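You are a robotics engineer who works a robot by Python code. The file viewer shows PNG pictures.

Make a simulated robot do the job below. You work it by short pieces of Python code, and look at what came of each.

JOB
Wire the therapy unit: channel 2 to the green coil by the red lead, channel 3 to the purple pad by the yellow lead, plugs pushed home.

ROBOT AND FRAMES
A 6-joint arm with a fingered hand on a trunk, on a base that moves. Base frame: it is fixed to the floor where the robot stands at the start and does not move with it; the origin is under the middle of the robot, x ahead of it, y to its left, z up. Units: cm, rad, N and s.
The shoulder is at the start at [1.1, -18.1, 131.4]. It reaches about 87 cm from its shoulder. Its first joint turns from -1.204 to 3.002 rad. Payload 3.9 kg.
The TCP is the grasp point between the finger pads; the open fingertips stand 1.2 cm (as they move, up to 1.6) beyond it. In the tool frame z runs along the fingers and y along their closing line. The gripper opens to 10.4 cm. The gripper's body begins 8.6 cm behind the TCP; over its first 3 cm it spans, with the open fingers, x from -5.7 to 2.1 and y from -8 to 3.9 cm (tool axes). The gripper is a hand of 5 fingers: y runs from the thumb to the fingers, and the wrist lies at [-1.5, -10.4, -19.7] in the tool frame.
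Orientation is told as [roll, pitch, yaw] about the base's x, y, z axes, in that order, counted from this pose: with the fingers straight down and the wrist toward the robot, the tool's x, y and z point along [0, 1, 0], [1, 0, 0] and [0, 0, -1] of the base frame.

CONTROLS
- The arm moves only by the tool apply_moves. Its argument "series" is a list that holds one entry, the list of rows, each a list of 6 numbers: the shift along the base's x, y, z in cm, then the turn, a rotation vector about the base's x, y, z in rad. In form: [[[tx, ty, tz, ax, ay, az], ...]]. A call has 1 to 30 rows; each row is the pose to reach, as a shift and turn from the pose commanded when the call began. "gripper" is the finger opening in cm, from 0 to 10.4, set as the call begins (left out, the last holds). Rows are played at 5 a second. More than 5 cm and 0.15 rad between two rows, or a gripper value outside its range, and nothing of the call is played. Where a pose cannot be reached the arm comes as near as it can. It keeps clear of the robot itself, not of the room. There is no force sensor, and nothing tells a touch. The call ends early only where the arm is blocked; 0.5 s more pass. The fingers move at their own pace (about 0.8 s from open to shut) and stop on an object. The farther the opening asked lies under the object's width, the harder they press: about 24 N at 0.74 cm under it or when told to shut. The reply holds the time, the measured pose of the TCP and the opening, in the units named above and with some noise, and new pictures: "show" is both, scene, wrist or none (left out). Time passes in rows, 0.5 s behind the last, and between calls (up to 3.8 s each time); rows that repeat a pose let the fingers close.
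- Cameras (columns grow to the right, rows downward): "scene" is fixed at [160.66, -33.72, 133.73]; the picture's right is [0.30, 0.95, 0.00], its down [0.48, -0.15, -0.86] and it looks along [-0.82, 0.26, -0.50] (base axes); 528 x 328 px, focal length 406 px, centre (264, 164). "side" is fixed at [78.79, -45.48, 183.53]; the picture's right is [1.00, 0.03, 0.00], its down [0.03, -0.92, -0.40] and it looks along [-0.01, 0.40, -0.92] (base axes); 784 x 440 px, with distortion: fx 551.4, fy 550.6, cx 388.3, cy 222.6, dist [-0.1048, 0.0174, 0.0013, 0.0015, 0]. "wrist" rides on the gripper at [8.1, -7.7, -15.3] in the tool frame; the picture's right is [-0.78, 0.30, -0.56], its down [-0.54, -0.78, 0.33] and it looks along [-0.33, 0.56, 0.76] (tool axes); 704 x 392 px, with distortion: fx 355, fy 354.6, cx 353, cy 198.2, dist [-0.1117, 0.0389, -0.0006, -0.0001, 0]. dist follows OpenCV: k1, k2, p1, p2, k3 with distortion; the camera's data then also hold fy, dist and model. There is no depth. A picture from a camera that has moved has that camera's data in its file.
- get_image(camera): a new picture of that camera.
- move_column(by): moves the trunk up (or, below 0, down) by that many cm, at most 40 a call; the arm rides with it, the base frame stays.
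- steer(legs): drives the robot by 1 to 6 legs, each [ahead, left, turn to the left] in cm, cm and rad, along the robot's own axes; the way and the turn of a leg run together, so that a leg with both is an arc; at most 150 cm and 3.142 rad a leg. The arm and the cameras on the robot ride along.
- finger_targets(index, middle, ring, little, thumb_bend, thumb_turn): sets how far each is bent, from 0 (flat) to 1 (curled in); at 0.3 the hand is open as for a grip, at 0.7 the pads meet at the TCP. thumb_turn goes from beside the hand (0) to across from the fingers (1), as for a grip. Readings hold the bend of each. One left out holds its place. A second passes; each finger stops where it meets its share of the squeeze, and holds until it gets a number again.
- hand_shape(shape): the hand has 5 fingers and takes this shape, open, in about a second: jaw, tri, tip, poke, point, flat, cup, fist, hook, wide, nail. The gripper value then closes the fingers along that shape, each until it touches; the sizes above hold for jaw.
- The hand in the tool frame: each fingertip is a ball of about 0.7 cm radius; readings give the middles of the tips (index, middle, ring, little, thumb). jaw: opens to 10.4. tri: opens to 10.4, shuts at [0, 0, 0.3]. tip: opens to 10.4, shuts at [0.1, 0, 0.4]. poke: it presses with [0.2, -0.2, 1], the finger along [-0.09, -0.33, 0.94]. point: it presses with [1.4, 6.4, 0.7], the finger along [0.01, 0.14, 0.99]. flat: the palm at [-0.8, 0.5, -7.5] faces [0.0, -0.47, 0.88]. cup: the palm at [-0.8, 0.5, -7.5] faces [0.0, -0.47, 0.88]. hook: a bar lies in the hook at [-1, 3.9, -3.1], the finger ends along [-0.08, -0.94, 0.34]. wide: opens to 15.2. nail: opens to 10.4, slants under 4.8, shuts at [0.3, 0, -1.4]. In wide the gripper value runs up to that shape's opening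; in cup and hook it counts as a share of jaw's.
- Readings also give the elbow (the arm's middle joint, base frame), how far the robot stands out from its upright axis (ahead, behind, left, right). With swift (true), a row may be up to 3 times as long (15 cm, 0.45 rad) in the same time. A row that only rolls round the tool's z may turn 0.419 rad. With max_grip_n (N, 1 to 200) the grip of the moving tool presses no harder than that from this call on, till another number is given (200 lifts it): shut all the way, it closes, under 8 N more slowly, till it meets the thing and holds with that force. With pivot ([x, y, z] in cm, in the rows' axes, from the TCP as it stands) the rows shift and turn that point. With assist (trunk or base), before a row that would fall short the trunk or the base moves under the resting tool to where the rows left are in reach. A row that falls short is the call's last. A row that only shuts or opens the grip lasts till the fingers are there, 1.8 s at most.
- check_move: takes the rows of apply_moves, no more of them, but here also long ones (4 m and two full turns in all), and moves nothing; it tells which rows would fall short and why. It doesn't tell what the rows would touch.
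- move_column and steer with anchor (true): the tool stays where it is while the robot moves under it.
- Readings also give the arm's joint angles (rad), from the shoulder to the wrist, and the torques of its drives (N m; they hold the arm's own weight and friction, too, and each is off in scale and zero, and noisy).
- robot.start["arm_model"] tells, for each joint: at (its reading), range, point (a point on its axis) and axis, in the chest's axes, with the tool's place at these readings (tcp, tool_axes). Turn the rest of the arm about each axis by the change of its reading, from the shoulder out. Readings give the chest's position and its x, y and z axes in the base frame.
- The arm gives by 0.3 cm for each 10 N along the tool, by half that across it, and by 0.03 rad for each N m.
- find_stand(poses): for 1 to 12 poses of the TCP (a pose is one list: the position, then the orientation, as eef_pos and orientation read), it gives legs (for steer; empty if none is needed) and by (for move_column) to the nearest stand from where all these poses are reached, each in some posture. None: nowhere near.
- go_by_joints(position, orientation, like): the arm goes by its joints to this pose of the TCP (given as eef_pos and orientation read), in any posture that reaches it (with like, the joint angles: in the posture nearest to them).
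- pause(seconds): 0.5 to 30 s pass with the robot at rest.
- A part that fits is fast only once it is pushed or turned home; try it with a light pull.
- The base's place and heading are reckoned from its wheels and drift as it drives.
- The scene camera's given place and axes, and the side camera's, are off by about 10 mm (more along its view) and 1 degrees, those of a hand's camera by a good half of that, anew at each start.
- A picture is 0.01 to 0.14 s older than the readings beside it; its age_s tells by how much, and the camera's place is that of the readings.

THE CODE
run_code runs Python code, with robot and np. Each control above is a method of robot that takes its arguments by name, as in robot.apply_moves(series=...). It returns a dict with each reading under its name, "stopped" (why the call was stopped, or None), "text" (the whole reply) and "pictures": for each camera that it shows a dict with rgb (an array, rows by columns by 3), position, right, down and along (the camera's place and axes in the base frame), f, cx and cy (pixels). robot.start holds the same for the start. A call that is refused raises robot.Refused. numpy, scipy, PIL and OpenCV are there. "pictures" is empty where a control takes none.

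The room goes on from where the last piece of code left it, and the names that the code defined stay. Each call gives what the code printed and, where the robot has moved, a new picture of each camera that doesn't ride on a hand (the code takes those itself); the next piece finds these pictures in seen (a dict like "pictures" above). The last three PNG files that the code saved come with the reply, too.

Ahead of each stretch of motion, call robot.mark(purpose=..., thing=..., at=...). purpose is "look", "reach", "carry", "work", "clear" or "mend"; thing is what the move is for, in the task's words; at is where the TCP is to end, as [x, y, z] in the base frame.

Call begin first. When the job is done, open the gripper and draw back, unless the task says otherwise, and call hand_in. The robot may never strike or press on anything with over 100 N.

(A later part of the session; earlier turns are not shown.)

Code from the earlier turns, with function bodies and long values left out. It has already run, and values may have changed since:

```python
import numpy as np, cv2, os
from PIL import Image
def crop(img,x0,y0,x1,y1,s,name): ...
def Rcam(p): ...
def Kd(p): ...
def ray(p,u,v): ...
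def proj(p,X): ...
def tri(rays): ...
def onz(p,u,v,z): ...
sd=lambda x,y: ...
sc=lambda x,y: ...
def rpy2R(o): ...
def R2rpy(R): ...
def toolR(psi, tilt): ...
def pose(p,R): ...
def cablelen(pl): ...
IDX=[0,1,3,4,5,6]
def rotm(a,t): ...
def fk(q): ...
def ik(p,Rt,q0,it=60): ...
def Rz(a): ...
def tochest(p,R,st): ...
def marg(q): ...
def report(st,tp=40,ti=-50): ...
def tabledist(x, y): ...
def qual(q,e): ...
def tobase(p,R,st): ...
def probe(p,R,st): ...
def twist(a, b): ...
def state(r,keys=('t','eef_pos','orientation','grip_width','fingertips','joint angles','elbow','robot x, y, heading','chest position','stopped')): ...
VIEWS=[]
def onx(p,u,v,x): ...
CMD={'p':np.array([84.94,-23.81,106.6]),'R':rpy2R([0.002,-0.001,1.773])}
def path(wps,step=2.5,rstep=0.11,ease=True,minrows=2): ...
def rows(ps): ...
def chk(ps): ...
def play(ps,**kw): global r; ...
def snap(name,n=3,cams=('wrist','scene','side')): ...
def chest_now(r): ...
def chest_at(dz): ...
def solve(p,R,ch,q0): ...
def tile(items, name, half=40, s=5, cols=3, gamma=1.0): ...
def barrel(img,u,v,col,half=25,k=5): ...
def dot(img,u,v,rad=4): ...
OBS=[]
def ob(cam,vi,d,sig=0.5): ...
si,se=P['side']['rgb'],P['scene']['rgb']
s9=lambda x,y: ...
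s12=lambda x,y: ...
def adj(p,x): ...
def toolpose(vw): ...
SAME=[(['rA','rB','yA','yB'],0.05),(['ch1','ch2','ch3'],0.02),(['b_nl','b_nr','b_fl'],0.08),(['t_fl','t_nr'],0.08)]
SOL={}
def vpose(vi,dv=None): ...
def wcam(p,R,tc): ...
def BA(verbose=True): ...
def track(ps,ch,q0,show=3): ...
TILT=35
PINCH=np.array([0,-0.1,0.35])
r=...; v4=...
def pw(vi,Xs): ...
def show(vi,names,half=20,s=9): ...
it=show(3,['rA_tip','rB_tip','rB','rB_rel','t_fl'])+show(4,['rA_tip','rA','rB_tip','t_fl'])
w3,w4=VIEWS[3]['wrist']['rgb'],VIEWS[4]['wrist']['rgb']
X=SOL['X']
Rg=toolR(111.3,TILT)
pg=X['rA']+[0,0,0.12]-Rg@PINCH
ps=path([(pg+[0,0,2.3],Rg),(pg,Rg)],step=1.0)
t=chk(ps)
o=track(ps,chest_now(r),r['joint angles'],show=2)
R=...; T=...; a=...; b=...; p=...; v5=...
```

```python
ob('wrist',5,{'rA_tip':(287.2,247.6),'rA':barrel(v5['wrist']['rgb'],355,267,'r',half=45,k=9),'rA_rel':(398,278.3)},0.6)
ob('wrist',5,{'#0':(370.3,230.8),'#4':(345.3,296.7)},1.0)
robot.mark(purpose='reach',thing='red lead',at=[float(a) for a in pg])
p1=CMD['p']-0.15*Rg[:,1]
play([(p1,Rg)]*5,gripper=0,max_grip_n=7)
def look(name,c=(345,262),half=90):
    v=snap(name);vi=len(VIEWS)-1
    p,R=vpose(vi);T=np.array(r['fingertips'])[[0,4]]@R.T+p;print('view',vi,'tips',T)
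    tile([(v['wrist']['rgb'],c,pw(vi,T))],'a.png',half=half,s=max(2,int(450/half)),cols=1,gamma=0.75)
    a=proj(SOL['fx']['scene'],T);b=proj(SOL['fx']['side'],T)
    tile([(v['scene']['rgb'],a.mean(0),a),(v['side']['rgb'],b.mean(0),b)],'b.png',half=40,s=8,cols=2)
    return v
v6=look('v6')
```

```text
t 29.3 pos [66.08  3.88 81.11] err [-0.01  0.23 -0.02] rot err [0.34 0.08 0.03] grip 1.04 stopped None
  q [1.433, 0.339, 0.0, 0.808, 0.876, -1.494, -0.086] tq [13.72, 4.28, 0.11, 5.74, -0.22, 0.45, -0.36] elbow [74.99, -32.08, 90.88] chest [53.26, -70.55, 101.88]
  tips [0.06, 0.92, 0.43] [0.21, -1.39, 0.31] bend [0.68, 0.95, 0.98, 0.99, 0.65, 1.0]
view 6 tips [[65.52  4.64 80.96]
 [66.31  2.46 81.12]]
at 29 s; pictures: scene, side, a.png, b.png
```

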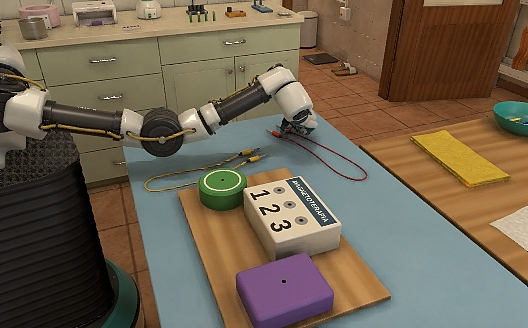

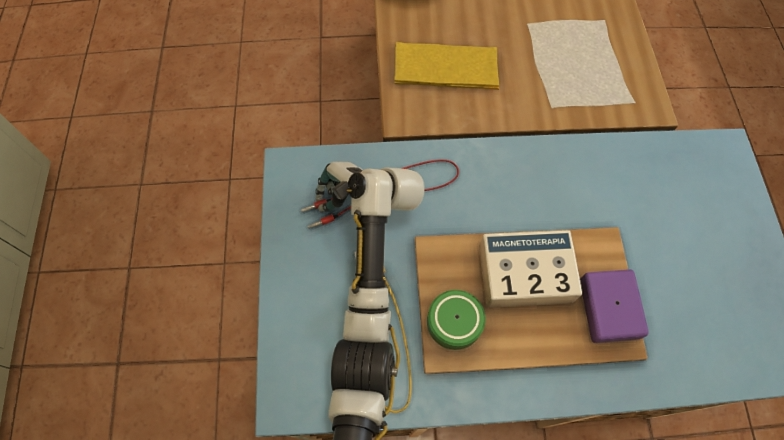

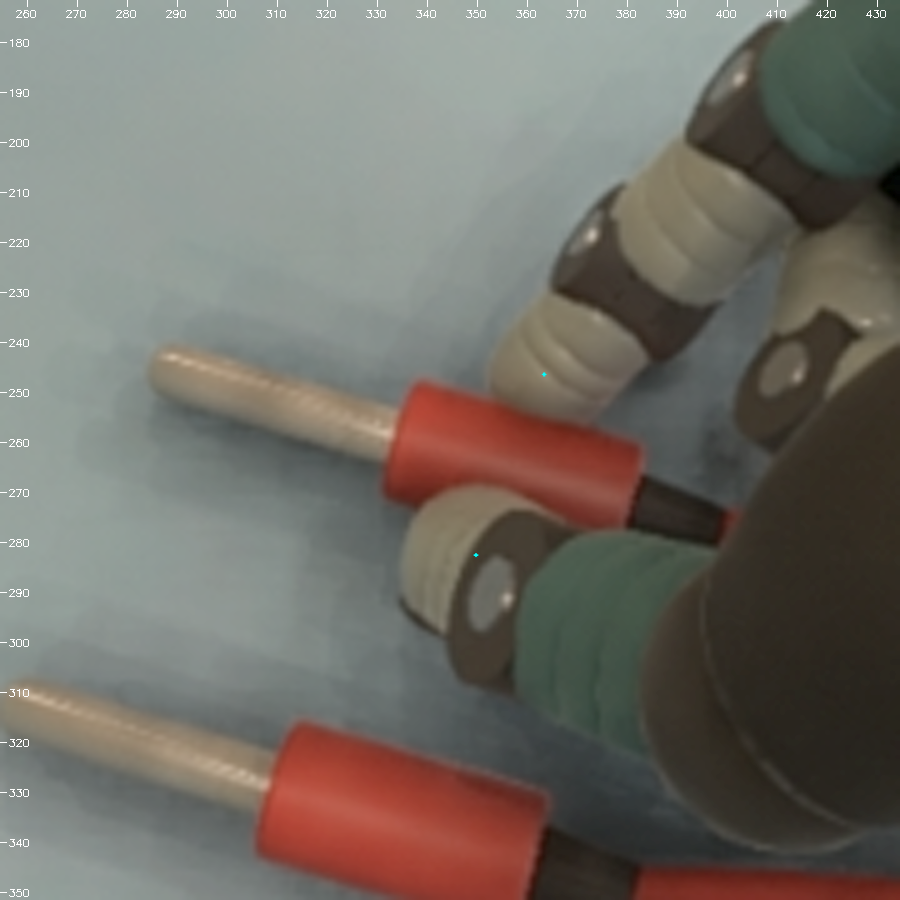

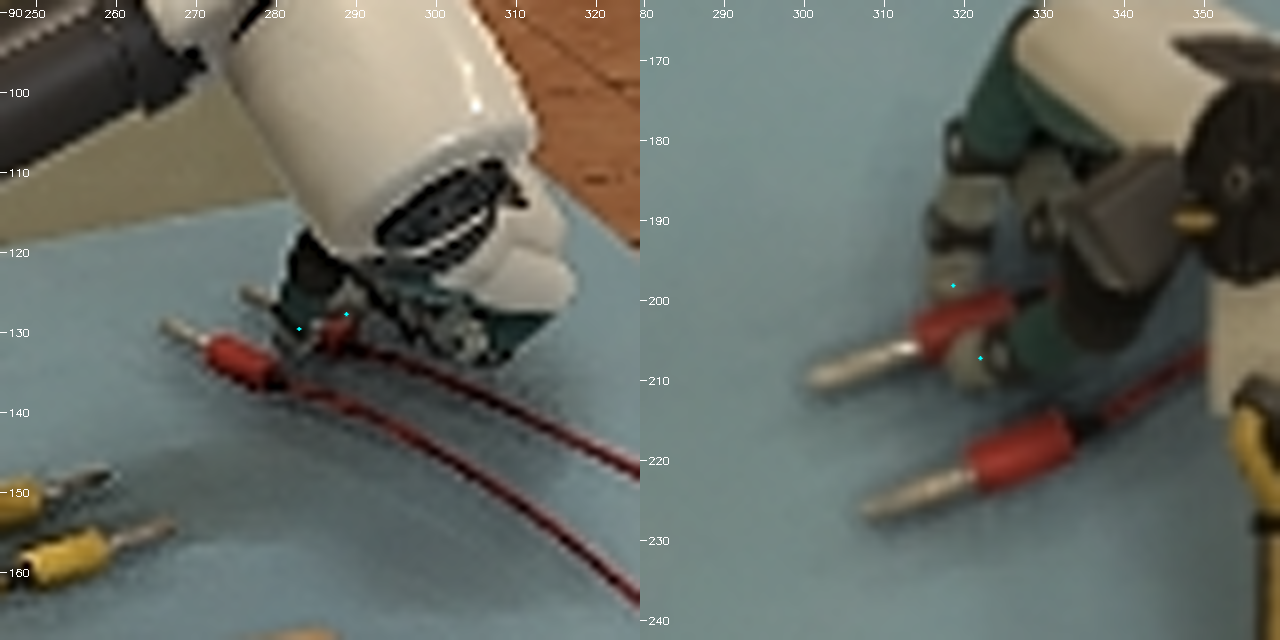

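```python
robot.mark(purpose='carry',thing='red lead',at=[106.2,-12.6,88.8])
p0=CMD['p'].copy()
ps=[(p0,Rg)]*2+path([(p0+[0,0,2.2],Rg),(p0+[0.5,-2.8,5.2],Rg)],step=1.0)
play(ps,gripper=0,max_grip_n=200)
v7=look('v7')
```

```text
t 31.9 pos [66.53  0.85 86.02] err [-0.06  0.   -0.31] rot err [ 0.25 -0.02 -0.03] grip 0.7 stopped None
  q [1.351, 0.379, 0.0, 1.124, 0.925, -1.644, 0.101] tq [15.83, 6.02, 0.07, 7.07, 0.42, 0.72, -0.08] elbow [76.45, -33.02, 88.84] chest [53.41, -70.51, 101.83]
  tips [0.06, 0.92, 0.43] [0.11, -1.35, 0.35] bend [0.67, 1.0, 1.0, 1.0, 0.66, 1.0]
view 7 tips [[65.93  1.63 85.74]
 [66.76 -0.48 85.83]]
at 32 s; pictures: scene, side, a.png, b.png
```

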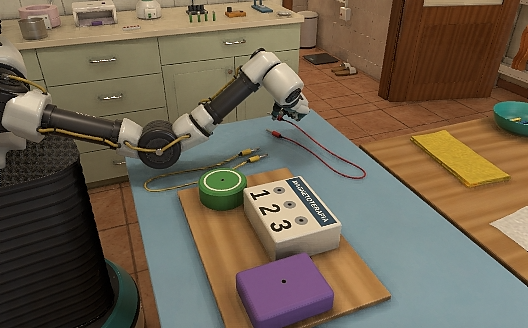

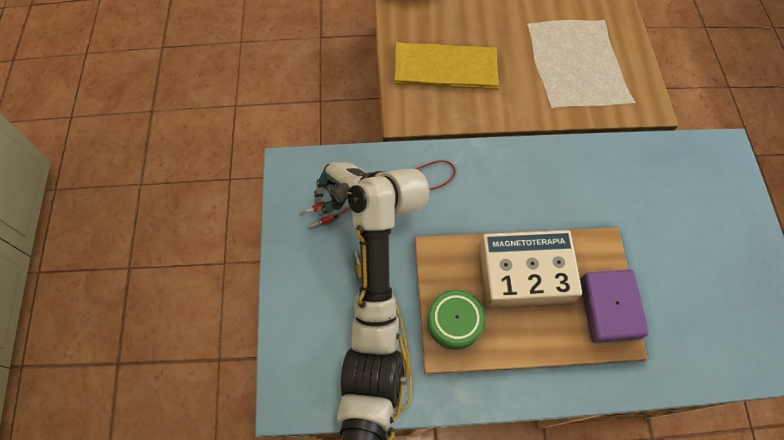

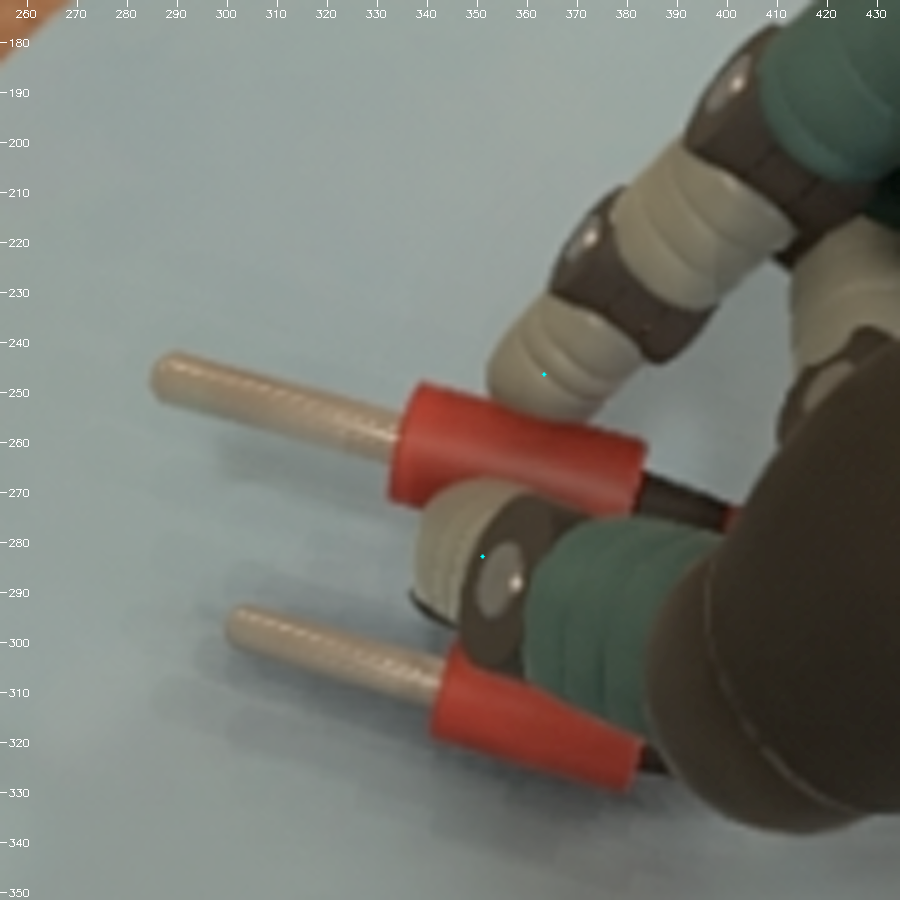

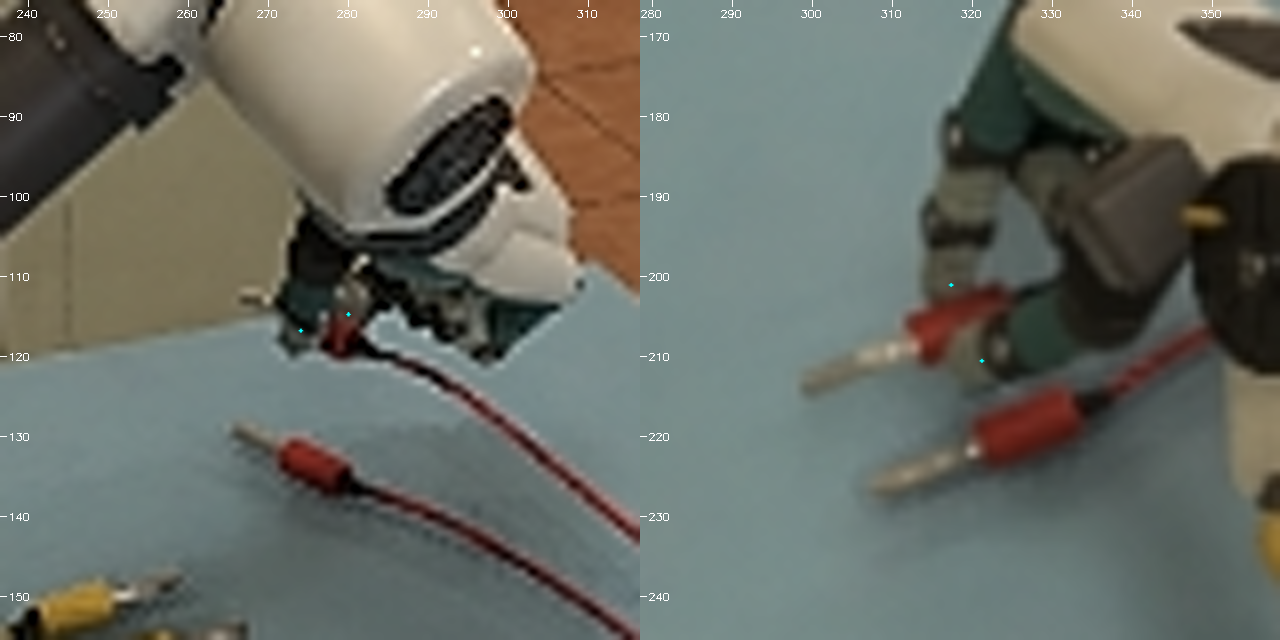

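```python
robot.mark(purpose='carry',thing='red lead',at=[106.2,-12.6,88.8])
r=robot.move_column(by=9.5);print(r['text'])
CMD['p']=np.array(r['eef_pos']);CMD['R']=rpy2R(r['orientation'])
v8=snap('v8')
for psi in(95,110,125):
    print('psi',psi)
    ps=path([([86,-5,97],toolR((111+psi)/2,-12)),(X['ch2']+[0,0,8],toolR(psi,-55)),(X['ch2']+[0,0,1.5],toolR(psi,-55))])
    o=track(ps,chest_now(r),r['joint angles'],show=3)
```

```text
t: 33.7
eef_pos: [66.54, 1.07, 95.37]
orientation: [0.608, -0.001, 1.947]
grip_width: 0.78
shape: tip
bend: [0.67, 1.0, 1.0, 1.0, 0.66, 1.0]
fingertips: [[0.06, 0.92, 0.43], [-0.93, -0.26, -5.88], [-2.51, -0.44, -6.64], [-3.72, -0.5, -7.07], [0.11, -1.35, 0.35]]
joint angles: [1.391, 0.325, 0.0, 0.747, 0.84, -1.527, -0.077]
joint torques: [17.0, 4.19, 0.02, 7.86, 0.35, 0.6, -0.07]
elbow: [75.39, -34.75, 104.85]
trunk travel left (down, up): [-22.6, 23.1]
robot x, y, heading: [54.0, -74.88, 1.772]
stands out: [77.3, 30.4, 28.4, 47.1]
chest position: [54.01, -73.85, 112.23]
chest axes: [[-0.199, 0.9696, -0.1421], [-0.9797, -0.2006, 0.0031], [-0.0255, 0.1398, 0.9898]]
psi 95
   0 [67.8   0.71 95.57] e0.0 [ 1.36  0.35  0.81  0.82 -1.55 -0.07] dq0.06 elb [ 75.38 -34.53 103.88] w [ 82.43  -4.81 111.57]
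   3 [72.57 -0.69 96.22] e0.0 [ 1.27  0.38  1.04  0.69 -1.64 -0.06] dq0.07 elb [ 76.81 -35.5  101.43] w [ 83.73  -7.67 114.31]
   6 [78.48 -2.52 96.75] e0.0 [ 1.18  0.43  1.25  0.53 -1.71 -0.12] dq0.07 elb [ 78.53 -36.76  99.19] w [ 84.81 -11.27 116.35]
   9 [85.07 -4.68 97.  ] e0.0 [ 1.07  0.49  1.43  0.36 -1.71 -0.21] dq0.06 elb [ 80.79 -38.71  96.64] w [ 85.67 -15.23 116.72]
  12 [93.09 -7.55 96.86] e0.0 [ 0.92  0.62  1.56  0.27 -1.66 -0.29] dq0.06 elb [ 85.14 -41.96  94.75] w [ 88.31 -18.89 115.55]
  15 [101.46 -10.73  96.35] e0.0 [ 0.7   0.82  1.65  0.25 -1.5  -0.28] dq0.08 elb [ 91.36 -47.48  94.21] w [ 91.86 -22.43 112.82]
  18 [105.94 -12.47  95.47] e0.0 [ 0.5   0.91  1.68  0.1  -1.35 -0.22] dq0.07 elb [ 94.02 -51.38  93.8 ] w [ 92.52 -24.24 108.96]
  21 [106.2  -12.57  92.23] e0.0 [ 0.43  0.86  1.65 -0.03 -1.27 -0.19] dq0.04 elb [ 93.2  -52.55  91.91] w [ 91.87 -24.31 104.77]
  23 [106.2  -12.57  88.67] e0.0 [ 0.38  0.82  1.61 -0.08 -1.2  -0.15] dq0.03 elb [ 92.49 -53.44  90.56] w [ 91.87 -24.31 101.21]
psi 110
   0 [67.8   0.71 95.57] e0.0 [ 1.37  0.35  0.8   0.82 -1.55 -0.09] dq0.05 elb [ 75.39 -34.5  104.03] w [ 82.5   -4.74 111.54]
   3 [72.57 -0.69 96.22] e0.0 [ 1.28  0.39  1.02  0.72 -1.64 -0.11] dq0.07 elb [ 76.95 -35.42 101.77] w [ 84.07  -7.42 114.19]
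   6 [78.48 -2.52 96.75] e0.0 [ 1.19  0.45  1.23  0.59 -1.7  -0.19] dq0.07 elb [ 78.99 -36.74  99.54] w [ 85.58 -10.97 116.22]
   9 [85.07 -4.68 97.  ] e0.0 [ 1.07  0.53  1.43  0.47 -1.7  -0.31] dq0.07 elb [ 81.85 -38.94  96.99] w [ 86.99 -15.12 116.69]
  12 [93.09 -7.55 96.86] e0.0 [ 0.88  0.71  1.6   0.47 -1.61 -0.38] dq0.08 elb [ 87.72 -43.42  95.13] w [ 90.34 -19.71 115.45]
  15 [101.46 -10.73  96.35] e0.0 [ 0.54  1.03  1.73  0.55 -1.32 -0.29] dq0.13 elb [ 96.4  -51.59  97.22] w [ 94.6  -24.37 112.71]
  18 [105.94 -12.47  95.47] e0.7 [ 0.12  1.33  1.79  0.43 -0.99  0.01] dq0.10 elb [101.41 -57.21 103.88] w [ 95.48 -26.87 108.89]
  21 [106.2  -12.57  92.23] e0.0 [ 0.02  1.29  1.76  0.26 -0.92  0.1 ] dq0.08 elb [101.29 -58.2  102.45] w [ 95.4  -27.63 104.78]
  23 [106.2  -12.57  88.67] e0.0 [ 0.09  1.12  1.71  0.17 -0.91 -0.02] dq0.06 elb [ 99.28 -58.3   97.35] w [ 95.39 -27.62 101.21]
psi 125
   0 [67.8   0.71 95.57] e0.0 [ 1.37  0.35  0.79  0.83 -1.55 -0.1 ] dq0.04 elb [ 75.4  -34.46 104.18] w [ 82.56  -4.67 111.5 ]
   3 [72.57 -0.69 96.22] e0.0 [ 1.3   0.39  0.99  0.74 -1.64 -0.15] dq0.07 elb [ 77.07 -35.32 102.15] w [ 84.41  -7.14 114.07]
   6 [78.48 -2.52 96.75] e0.0 [ 1.21  0.46  1.2   0.65 -1.7  -0.27] dq0.07 elb [ 79.39 -36.67  99.99] w [ 86.34 -10.59 116.08]
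   9 [85.07 -4.68 97.  ] e0.0 [ 1.08  0.56  1.41  0.58 -1.7  -0.41] dq0.07 elb [ 82.76 -39.07  97.49] w [ 88.3  -14.84 116.67]
  12 [93.09 -7.55 96.86] e0.0 [ 0.84  0.79  1.61  0.67 -1.55 -0.48] dq0.10 elb [ 90.12 -44.8   95.96] w [ 92.51 -20.16 115.34]
  15 [101.46 -10.73  96.35] e0.0 [ 0.29  1.34  1.76  0.89 -0.98 -0.29] dq0.28 elb [101.21 -55.97 104.71] w [ 97.72 -25.65 112.59]
  18 [105.94 -12.47  95.47] e14.7 [-0.01  1.56  1.89  0.85 -0.6  -0.26] dq0.06 elb [102.31 -56.93 111.04] w [ 93.91 -26.57 110.17]
  21 [106.2  -12.57  92.23] e18.8 [-0.17  1.55  1.92  0.77 -0.43 -0.25] dq0.07 elb [102.35 -57.15 110.38] w [ 92.74 -27.62 105.23]
  23 [106.2  -12.57  88.67] e4.3 [-0.37  1.56  1.65  0.11 -0.39  0.47] dq0.40 elb [102.41 -57.41 110.01] w [ 97.66 -28.2  100.34]
at 34 s; pictures: scene, side
```

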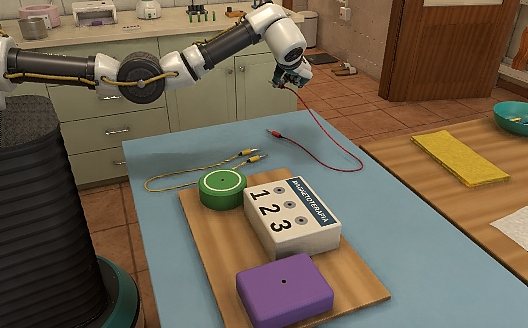

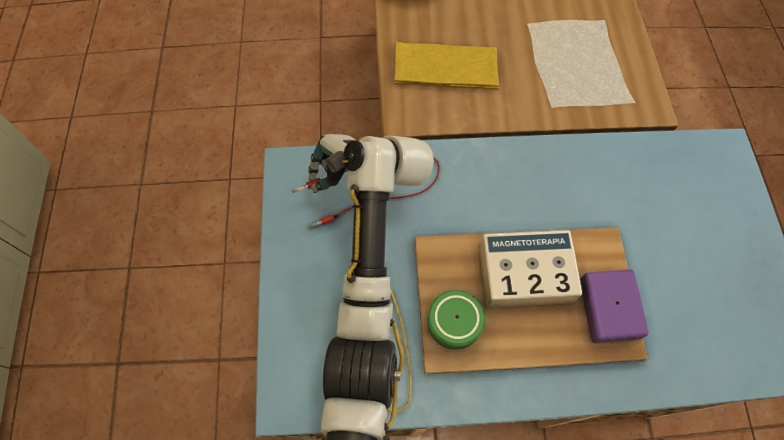

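```python
Ri=toolR(95,-55)
ps=path([([86,-5,97],toolR(103,-12)),(X['ch2']+[0,0,8.5],Ri)],step=2.8,rstep=0.12)
for i,(p,R) in enumerate(ps):
    print(i,p,proj(wcam(p,R,SOL['tc']),np.array([X['ch1'],X['ch2'],X['ch3'],X['pad']])).round().tolist())
t=chk(ps)
```

```text
0 [67.94  0.67 95.58] [[7438.0, 13959.0], [31296.0, 52996.0], [152132.0, 234453.0], [1719107567.0, 3024391834.0]]
1 [69.58  0.2  95.81] [[2153.0, 3943.0], [5775.0, 9999.0], [17279.0, 27693.0], [1446806.0, 2677184.0]]
2 [71.43 -0.35 96.05] [[978.0, 1622.0], [1731.0, 2883.0], [3514.0, 5682.0], [64181.0, 126369.0]]
3 [73.46 -0.96 96.29] [[652.0, 969.0], [868.0, 1306.0], [1265.0, 1920.0], [8213.0, 17106.0]]
4 [75.64 -1.63 96.5 ] [[531.0, 740.0], [622.0, 856.0], [751.0, 1033.0], [2032.0, 4224.0]]
5 [77.95 -2.35 96.7 ] [[466.0, 635.0], [522.0, 689.0], [585.0, 757.0], [905.0, 1719.0]]
6 [80.34 -3.12 96.85] [[420.0, 572.0], [464.0, 606.0], [506.0, 641.0], [607.0, 1041.0]]
7 [82.8  -3.92 96.95] [[381.0, 526.0], [420.0, 552.0], [455.0, 577.0], [494.0, 800.0]]
8 [85.29 -4.76 97.  ] [[347.0, 487.0], [383.0, 511.0], [414.0, 531.0], [432.0, 690.0]]
9 [87.8  -5.62 96.99] [[317.0, 451.0], [351.0, 475.0], [381.0, 494.0], [389.0, 625.0]]
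10 [90.28 -6.49 96.95] [[290.0, 417.0], [324.0, 442.0], [352.0, 461.0], [355.0, 580.0]]
11 [92.72 -7.37 96.87] [[267.0, 384.0], [300.0, 410.0], [327.0, 431.0], [325.0, 544.0]]
12 [95.08 -8.23 96.76] [[246.0, 351.0], [279.0, 380.0], [306.0, 402.0], [300.0, 514.0]]
13 [97.34 -9.08 96.62] [[229.0, 319.0], [261.0, 351.0], [287.0, 375.0], [277.0, 487.0]]
14 [99.47 -9.9  96.45] [[214.0, 286.0], [247.0, 322.0], [272.0, 349.0], [257.0, 464.0]]
15 [101.45 -10.67  96.26] [[204.0, 252.0], [236.0, 294.0], [260.0, 324.0], [240.0, 443.0]]
16 [103.25 -11.38  96.06] [[197.0, 219.0], [228.0, 267.0], [251.0, 301.0], [226.0, 424.0]]
17 [104.84 -12.02  95.86] [[194.0, 187.0], [224.0, 241.0], [245.0, 279.0], [215.0, 407.0]]
18 [106.2  -12.57  95.67] [[195.0, 156.0], [222.0, 218.0], [242.0, 260.0], [206.0, 393.0]]
19 rows: every row is in reach
at 34 s; pictures: scene, side
```

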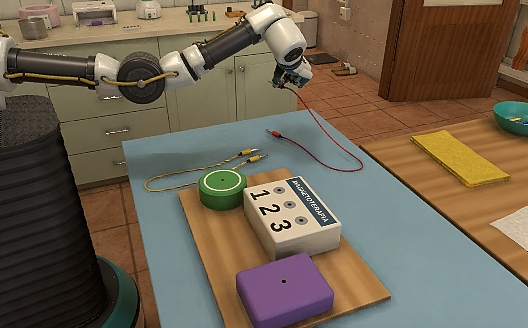

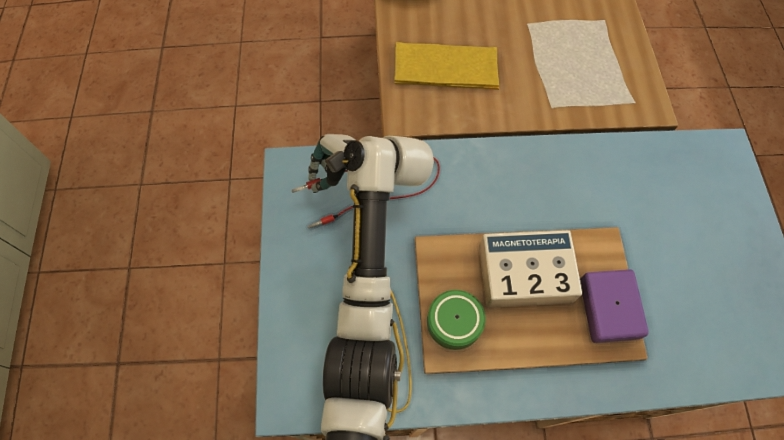

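```python
robot.mark(purpose='carry',thing='red lead',at=[106.2,-12.6,88.8])
play(ps[:14]);v9=snap('v9')
play(ps[14:]);v10=look('v10',c=(290,250),half=110)
Image.fromarray(np.vstack([v9['wrist']['rgb'],v10['wrist']['rgb']])).save('w.png')
```

```text
t 37.1 pos [97.33 -9.14 97.08] err [-0.01 -0.06  0.46] rot err [ 0.03 -0.16  0.44] grip 0.0 stopped None
  q [0.831, 0.653, 0.0, 1.623, 0.127, -1.597, -0.354] tq [11.58, 13.08, 0.11, 5.71, -0.51, 0.96, 0.0] elbow [86.73, -43.97, 93.36] chest [54.17, -74.11, 112.09]
  tips [0.36, -0.47, 0.18] [-0.82, 0.14, 0.16] bend [0.72, 0.95, 0.97, 0.98, 0.7, 1.0]
t 39.0 pos [106.16 -12.72  95.84] err [-0.04 -0.15  0.17] rot err [-0.13  0.21  0.17] grip 0.0 stopped None
  q [0.513, 0.869, 0.0, 1.691, 0.009, -1.363, -0.253] tq [9.45, 17.63, 0.08, 5.24, -0.77, 0.81, 0.02] elbow [93.28, -51.46, 92.93] chest [54.22, -74.15, 112.09]
  tips [0.29, -0.32, 0.15] [-0.67, 0.04, 0.08] bend [0.72, 0.93, 0.95, 0.96, 0.7, 1.0]
view 10 tips [[106.02 -13.02  95.62]
 [106.48 -12.62  96.45]]
at 40 s; pictures: scene, side, a.png, b.png, w.png
```

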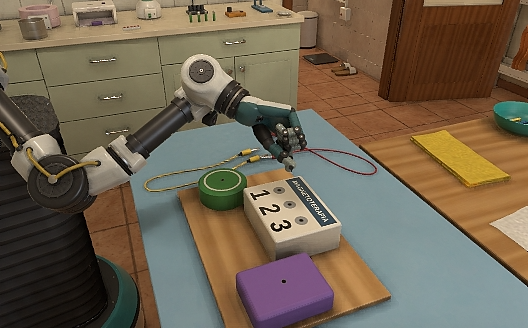

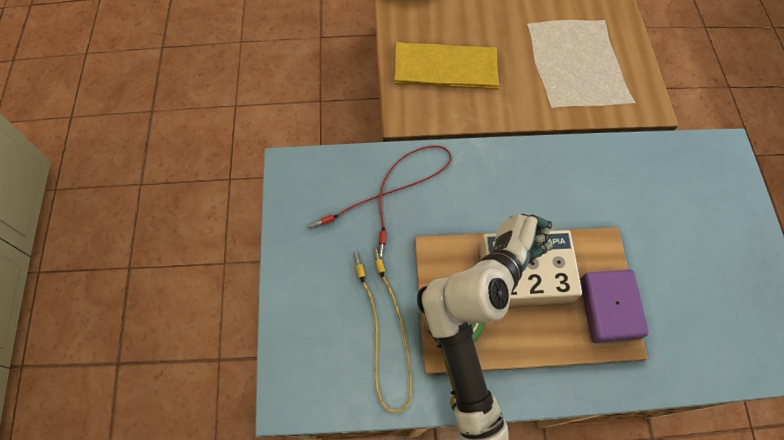

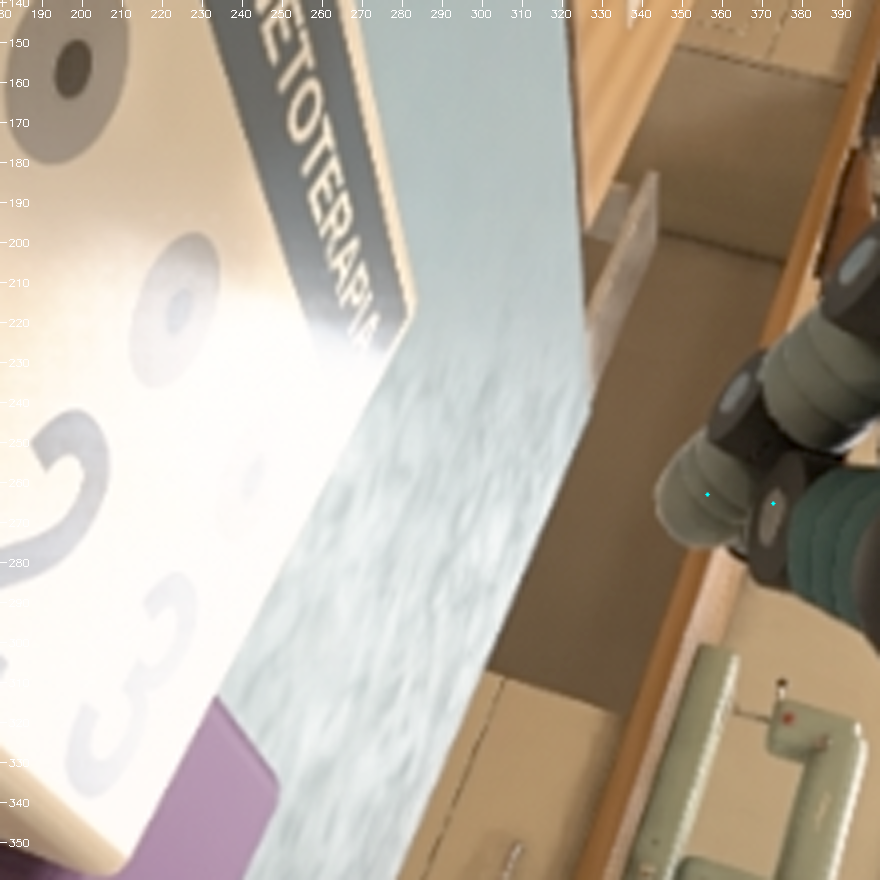

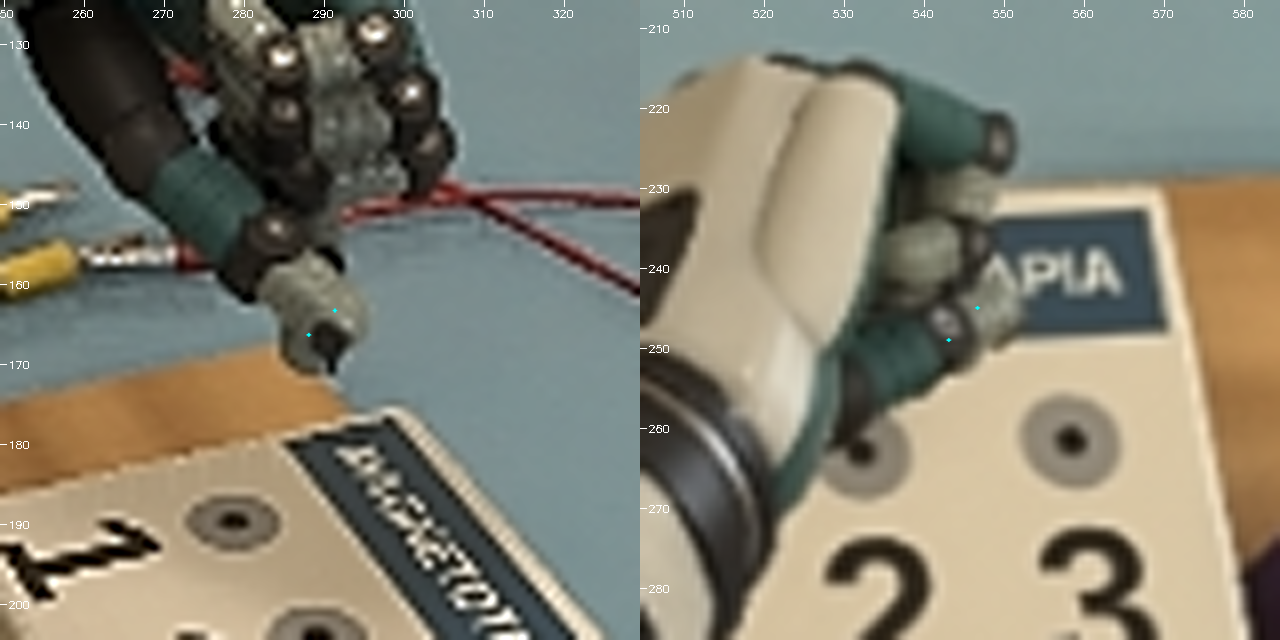

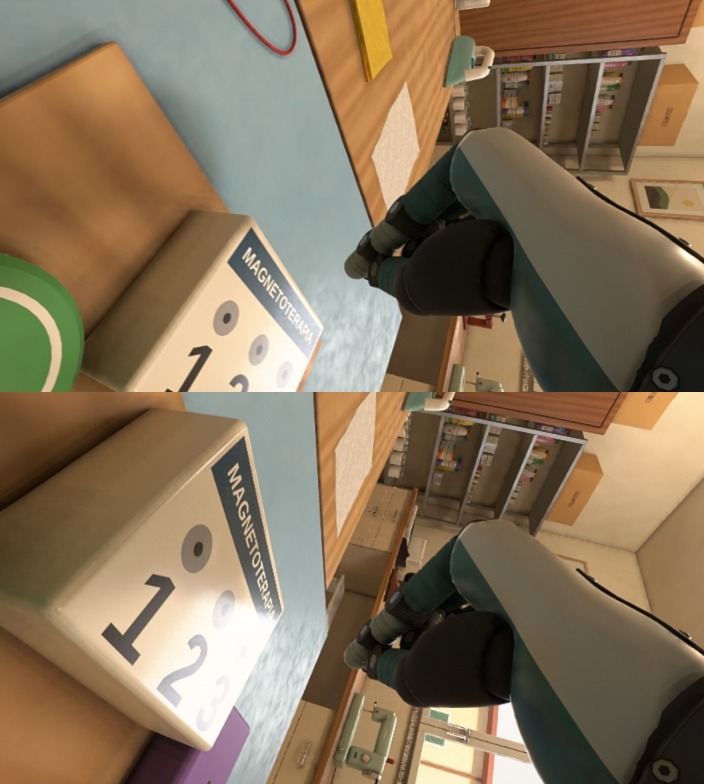

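```python
tile([(VIEWS[i]['wrist']['rgb'],(350,262)) for i in(6,7,8,9)],'a.png',half=70,s=4,cols=2,gamma=0.7)
tile([(VIEWS[10]['side']['rgb'],(375,245)),(VIEWS[8]['side']['rgb'],(315,180)),(VIEWS[8]['scene']['rgb'],(285,88)),(VIEWS[9]['scene']['rgb'],(275,150))],'b.png',half=32,s=9,cols=2,gamma=0.8)
for i in(6,7,8,9,10):print(i,VIEWS[i]['r']['grip_width'],VIEWS[i]['r']['bend'],VIEWS[i]['r']['fingertips'])
```

```text
6 1.04 [0.68, 0.95, 0.98, 0.99, 0.65, 1.0] [[0.06, 0.92, 0.43], [-0.93, -0.35, -5.12], [-2.5, -0.78, -5.88], [-3.67, -0.74, -6.51], [0.21, -1.39, 0.31]]
7 0.7 [0.67, 1.0, 1.0, 1.0, 0.66, 1.0] [[0.06, 0.92, 0.43], [-0.93, -0.26, -5.88], [-2.51, -0.44, -6.64], [-3.72, -0.5, -7.07], [0.11, -1.35, 0.35]]
8 0.78 [0.67, 1.0, 1.0, 1.0, 0.66, 1.0] [[0.06, 0.92, 0.43], [-0.93, -0.26, -5.88], [-2.51, -0.44, -6.64], [-3.72, -0.5, -7.07], [0.11, -1.35, 0.35]]
9 0.0 [0.72, 0.95, 0.97, 0.98, 0.7, 1.0] [[0.36, -0.47, 0.18], [-0.88, -0.41, -5.16], [-2.5, -0.7, -5.8], [-3.56, -0.79, -6.31], [-0.82, 0.14, 0.16]]
10 0.0 [0.72, 0.93, 0.95, 0.96, 0.7, 1.0] [[0.29, -0.32, 0.15], [-0.91, -0.36, -4.77], [-2.53, -0.73, -5.67], [-3.66, -0.78, -6.24], [-0.67, 0.04, 0.08]]
at 40 s; pictures: a.png, b.png
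```

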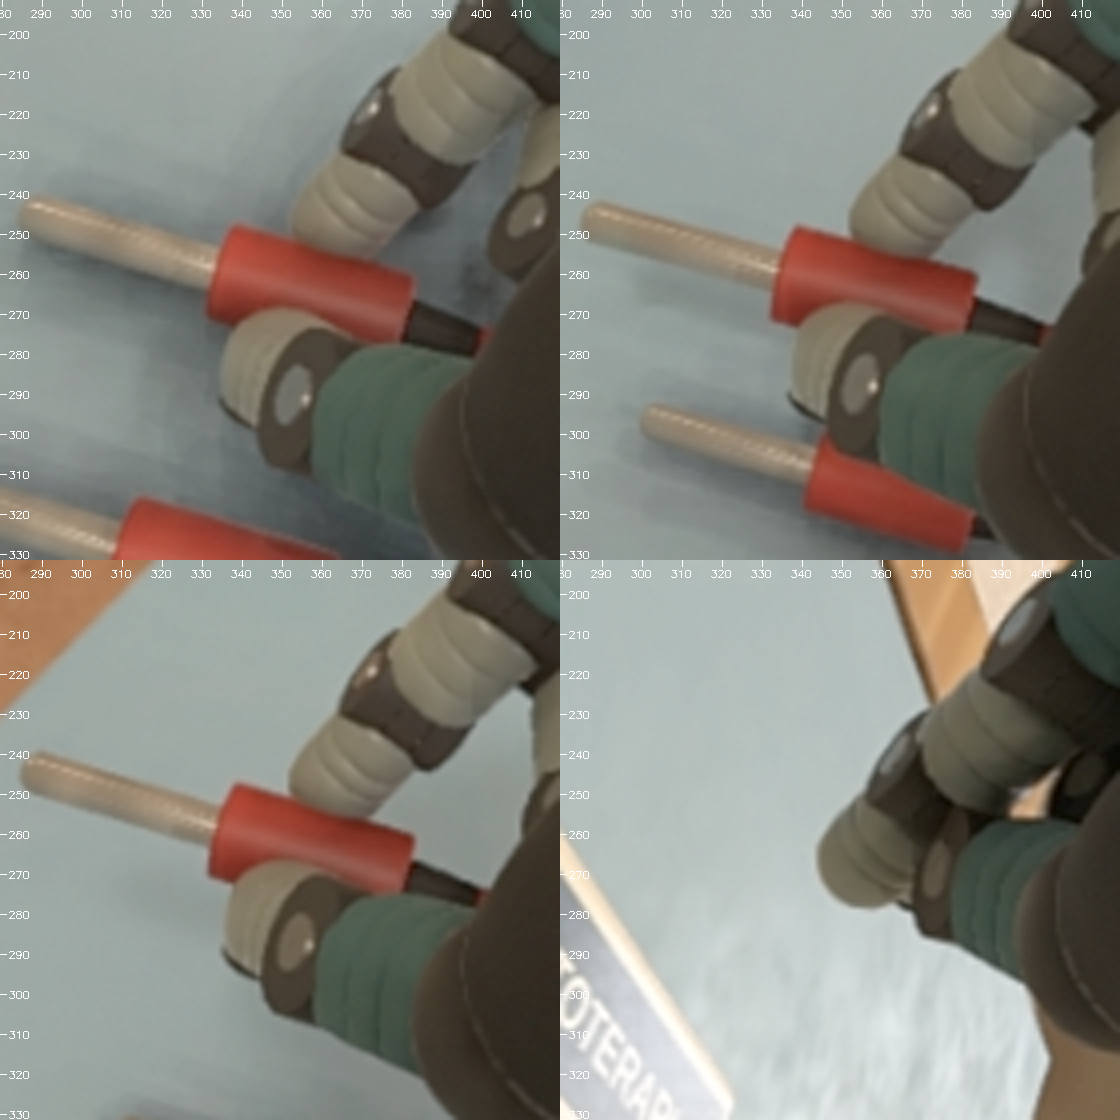

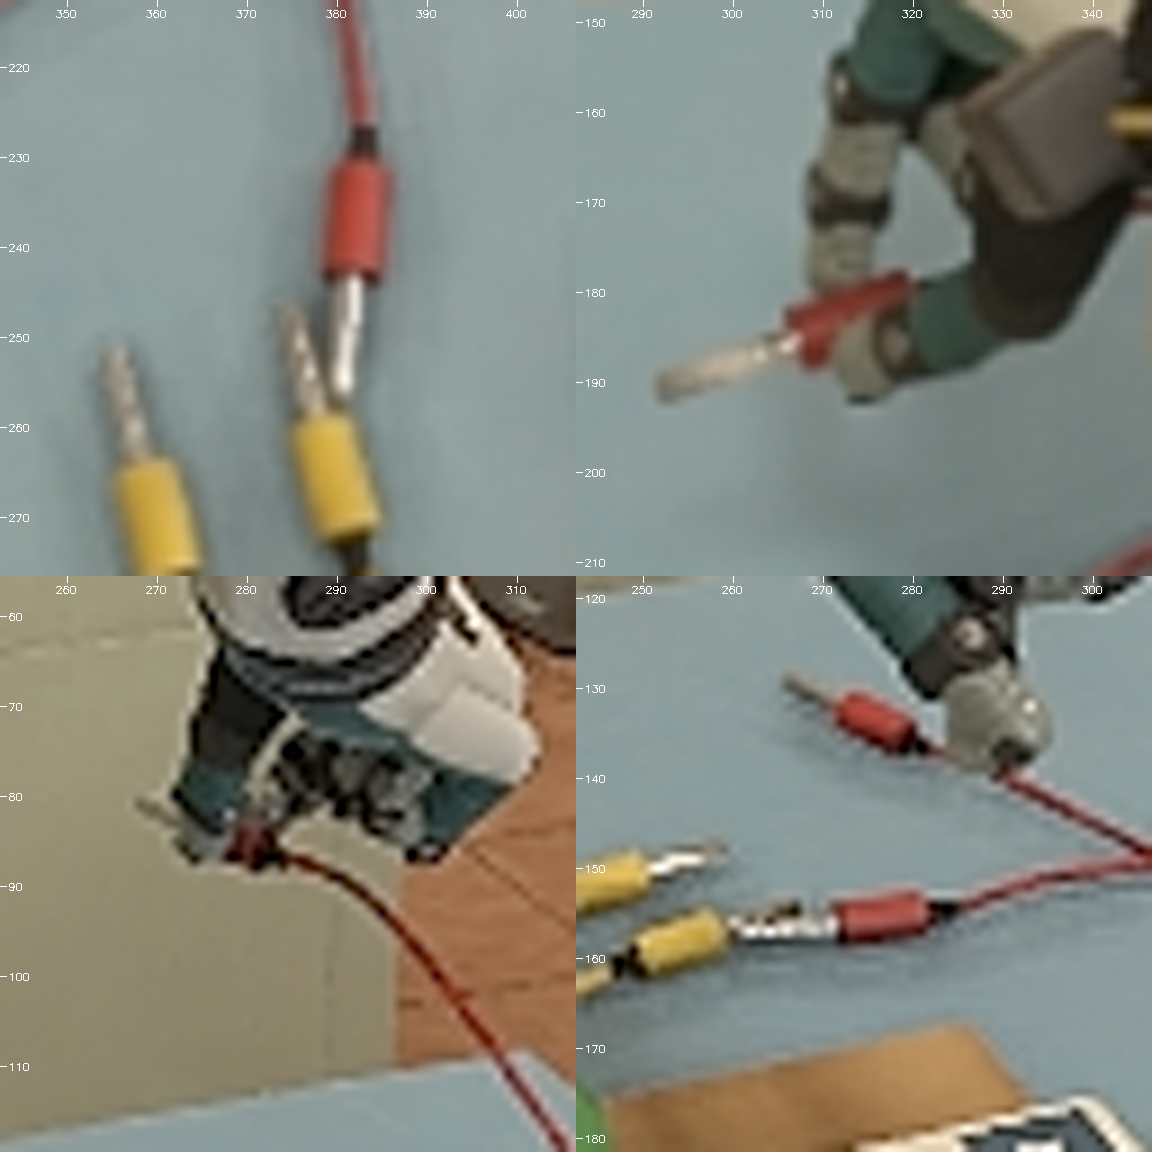

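```python
w9,w10=VIEWS[9]['wrist']['rgb'],VIEWS[10]['wrist']['rgb']
def ring(img,u,v,R=16):
    # centre of the dark hole by an ellipse fit at half level
    s=6;x0,y0=int(round(u))-R,int(round(v))-R
    g=cv2.resize(img[y0:y0+2*R,x0:x0+2*R].astype(np.float32).mean(2),None,fx=s,fy=s,interpolation=cv2.INTER_CUBIC)
    c=g[(R-4)*s:(R+4)*s,(R-4)*s:(R+4)*s];iy,ix=np.unravel_index(cv2.GaussianBlur(c,(0,0),4).argmin(),c.shape);iy+=(R-4)*s;ix+=(R-4)*s
    lo=g[iy,ix];best=None
    ys,xs=np.mgrid[:g.shape[0],:g.shape[1]];d=np.hypot(xs-ix,ys-iy)/s
    hi=np.percentile(g[(d>5)&(d<9)],30)
    n,l=cv2.connectedComponents((g<(lo+hi)/2).astype(np.uint8));yy,xx=np.nonzero(l==l[iy,ix])
    return (x0+(xx.mean()+.5)/s-.5,y0+(yy.mean()+.5)/s-.5)
it=[];d9={};d10={}
for k,uv in{'ch1':(226,317),'ch2':(258,349),'ch3':(284,373)}.items():d9[k]=ring(w9,*uv);it.append((w9,uv,d9[k]))
for k,uv in{'ch1':(197,156),'ch2':(224,217)}.items():d10[k]=ring(w10,*uv);it.append((w10,uv,d10[k]))
it.append((w9,(114,43),pw(9,[X['b_nl']])))
tile(it,'a.png',half=20,s=8);print(d9,d10,pw(9,[X['ch1'],X['ch2'],X['ch3']]),pw(10,[X['ch1'],X['ch2']]))
ob('wrist',9,d9,0.4);ob('wrist',10,d10,0.4)
si10,se9=VIEWS[10]['side']['rgb'],VIEWS[9]['scene']['rgb']
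ob('side',0,{'rC':barrel(si10,382,237,'r',k=4),'rC_tip':(380.6,255.3)},0.5);ob('scene',0,{'rC':barrel(se9,276.5,155.5,'r',k=3)},0.5)
print(barrel(si10,379,265,'y',k=4),barrel(si,379,265,'y',k=4))
SAME[0][0].append('rC');SOL['X']['rC_tip']=np.array([78.5,-8,80.6]);EXTRA=[lambda X:(X['rC_tip'][2]-X['rC'][2]+0.1)/0.1]
BA();X=SOL['X'];d=X['rC_tip']-X['rC'];print(np.linalg.norm(d),np.degrees(np.arctan2(d[1],d[0])))
```

```text
{'ch1': (np.float64(226.47093023255815), np.float64(317.81467548259616)), 'ch2': (np.float64(258.61965481710456), np.float64(349.4152498712004)), 'ch3': (np.float64(284.15300059417706), np.float64(373.92795603089723))} {'ch1': (np.float64(197.81269819697383), np.float64(156.697087070762)), 'ch2': (np.float64(225.925), np.float64(212.59166666666667))} [[223.23 318.23]
 [256.34 350.4 ]
 [282.31 375.  ]] [[192.78 155.67]
 [220.24 216.87]]
(np.float64(379.6505011792453), np.float64(265.7648879716981)) (np.float64(379.8320616397367), np.float64(266.04854877318974))
cost 41.8031293798345 n 162
wrist [ 0.43 -0.3   0.13] [0.36 0.04 0.37] +- [0.06 0.05 0.07] [0.12 0.13 0.13]
scene [ 1.65 -3.87  1.1 ] [ 1.93 -1.79 -0.87] side [ 0.38 -0.55 -0.59] [-0.34 -1.03 -2.29]
b_fl [127.04  -2.78  80.97] [0.23 0.18 0.15]
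b_nl [85.13 -4.1  80.93] [0.07 0.09 0.14]
b_nr [ 86.   -31.04  80.96] [0.09 0.08 0.15]
ch1 [101.32 -12.61  87.29] [0.1  0.07 0.09]
ch2 [106.22 -12.34  87.3 ] [0.13 0.08 0.09]
ch3 [111.27 -12.24  87.3 ] [0.15 0.08 0.09]
coil [ 91.84 -21.82  85.74] [0.08 0.06 0.12]
pad [121.86 -19.79  85.43] [0.2  0.1  0.14]
rA [65.92  3.66 80.71] [0.06 0.07 0.12]
rA_rel [68.    4.68 80.49] [0.07 0.14 0.27]
rA_tip [62.12  2.19 80.52] [0.07 0.07 0.15]
rB [67.47 -0.02 80.7 ] [0.06 0.06 0.12]
rB_rel [69.53  0.93 80.63] [0.06 0.09 0.2 ]
rB_tip [63.71 -1.53 80.58] [0.06 0.06 0.14]
rC [78.6  -4.02 80.71] [0.11 0.11 0.12]
rC_tip [78.24 -7.98 80.61] [0.11 0.13 0.16]
t_fl [53.   17.83 79.78] [0.14 0.18 0.2 ]
t_nr [ 55.79 -41.59  79.77] [0.19 0.15 0.21]
yA [ 74.21 -11.19  80.72] [0.06 0.06 0.12]
yA_rel [ 74.74 -13.4   80.66] [0.06 0.09 0.24]
yA_tip [73.26 -7.28 80.63] [0.07 0.1  0.2 ]
yB [ 78.07 -10.25  80.72] [0.06 0.07 0.12]
yB_rel [ 78.6  -12.51  80.73] [0.07 0.1  0.25]
yB_tip [77.15 -6.39 80.62] [0.07 0.1  0.19]
  res wrist 0 #4 [-1.37 -1.57]
  res wrist 2 #4 [0.61 2.17]
  res wrist 5 #0 [-0.9 -1.5]
  res wrist 10 ch2 [-0.79  1.45]
3.977364045363391 -95.16312904574819
at 40 s; pictures: a.png
```

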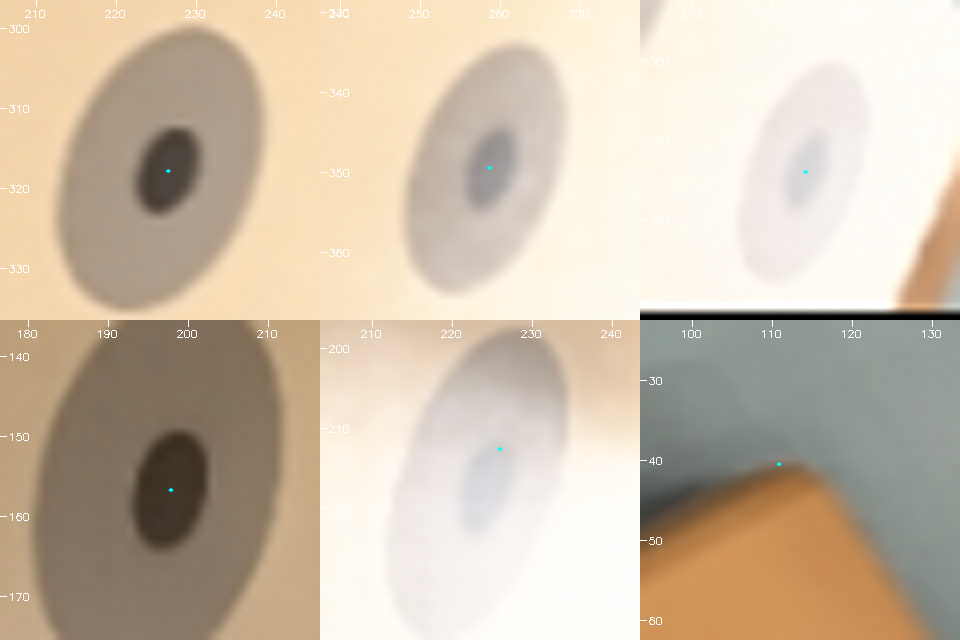

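```python
OBS[:]=[o for o in OBS if not(o[1]==10 and o[2]=='ch2')];ob('wrist',10,{'ch2':(224.2,217.2)},0.6);ob('wrist',9,{'b_nl':(115.3,42.3)},1.0)
BA(False);X=SOL['X'];print({k:X[k] for k in('rB','rC','ch1','ch2','ch3','coil','pad','t_fl','b_nl')})
PN=np.array([0.3,0,-1.4])
ch=chest_now(r)
for psi,tl in[(175,-20),(175,-10),(175,0),(160,-10),(160,0),(150,0)]:
    R=toolR(psi,tl);p=X['rC']+[0,0,0.2]-R@PN
    ps=path([([90,-7,95],toolR(130,-30)),(p+[0,0,5],R),(p,R)])
    o=track(ps,ch,r['joint angles'],show=0)
    print(psi,tl,'maxerr %.2f'%max(a[1] for a in o),'maxdq %.2f'%max(a[3] for a in o),'end',o[-1][0][IDX],'elb',o[-1][2][2],'min elb z %.1f'%min(a[2][2][2] for a in o))
for psi,tl in[(-5,0),(-5,-10),(10,0)]:
    R=toolR(psi,tl);p=X['rC']+[0,0,0.2]-R@PN
    ps=path([([90,-7,95],toolR(50,-30)),(p+[0,0,5],R),(p,R)])
    o=track(ps,ch,r['joint angles'],show=0)
    print(psi,tl,'maxerr %.2f'%max(a[1] for a in o),'maxdq %.2f'%max(a[3] for a in o),'end',o[-1][0][IDX],'elb',o[-1][2][2],'min elb z %.1f'%min(a[2][2][2] for a in o))
```

```text
cost 27.317020577891018 n 164
wrist [ 0.49 -0.31  0.07] [ 0.42 -0.03  0.31] +- [0.06 0.05 0.06] [0.11 0.13 0.11]
  res wrist 0 #4 [-1.03 -1.99]
  res wrist 2 #4 [0.7  2.07]
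  res wrist 5 #0 [-1.01 -1.36]
{'rB': array([67.49, -0.04, 80.75]), 'rC': array([78.62, -4.06, 80.75]), 'ch1': array([101.28, -12.62,  87.28]), 'ch2': array([106.29, -12.47,  87.28]), 'ch3': array([111.29, -12.32,  87.28]), 'coil': array([ 91.84, -21.87,  85.75]), 'pad': array([121.88, -19.91,  85.41]), 't_fl': array([53.06, 17.82, 79.84]), 'b_nl': array([85.17, -4.13, 80.96])}
175 -20 maxerr 0.00 maxdq 0.12 end [ 1.01  0.48  1.    0.96 -1.55 -1.56] elb [ 80.75 -39.85  94.9 ] min elb z 92.6
175 -10 maxerr 0.01 maxdq 0.20 end [ 1.27  0.43  0.55  0.84 -1.59 -1.65] elb [ 78.47 -36.04 101.55] min elb z 92.6
175 0 maxerr 3.78 maxdq 0.54 end [ 1.47  0.39  0.2   0.71 -1.63 -1.7 ] elb [ 76.92 -34.4  107.16] min elb z 92.5
160 -10 maxerr 0.00 maxdq 0.12 end [ 1.04  0.45  0.96  0.86 -1.54 -1.26] elb [ 79.86 -39.19  95.48] min elb z 92.7
160 0 maxerr 0.09 maxdq 0.27 end [ 1.39  0.42  0.33  0.77 -1.5  -1.42] elb [ 77.92 -35.02 104.83] min elb z 92.6
150 0 maxerr 0.01 maxdq 0.15 end [ 1.13  0.44  0.8   0.83 -1.54 -1.09] elb [ 79.25 -37.79  97.74] min elb z 92.7
-5 0 maxerr 0.00 maxdq 0.14 end [ 1.28  0.08  0.37 -0.6  -1.65  1.78] elb [ 66.94 -35.63 100.55] min elb z 91.0
-5 -10 maxerr 2.83 maxdq 0.18 end [ 1.45  0.08  0.03 -0.56 -1.63  1.76] elb [ 66.78 -34.21 106.06] min elb z 91.0
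10 0 maxerr 0.00 maxdq 0.14 end [ 1.1   0.09  0.73 -0.6  -1.64  1.47] elb [ 67.74 -38.08  95.08] min elb z 91.0
at 40 s; pictures: none, as the robot has not moved
```

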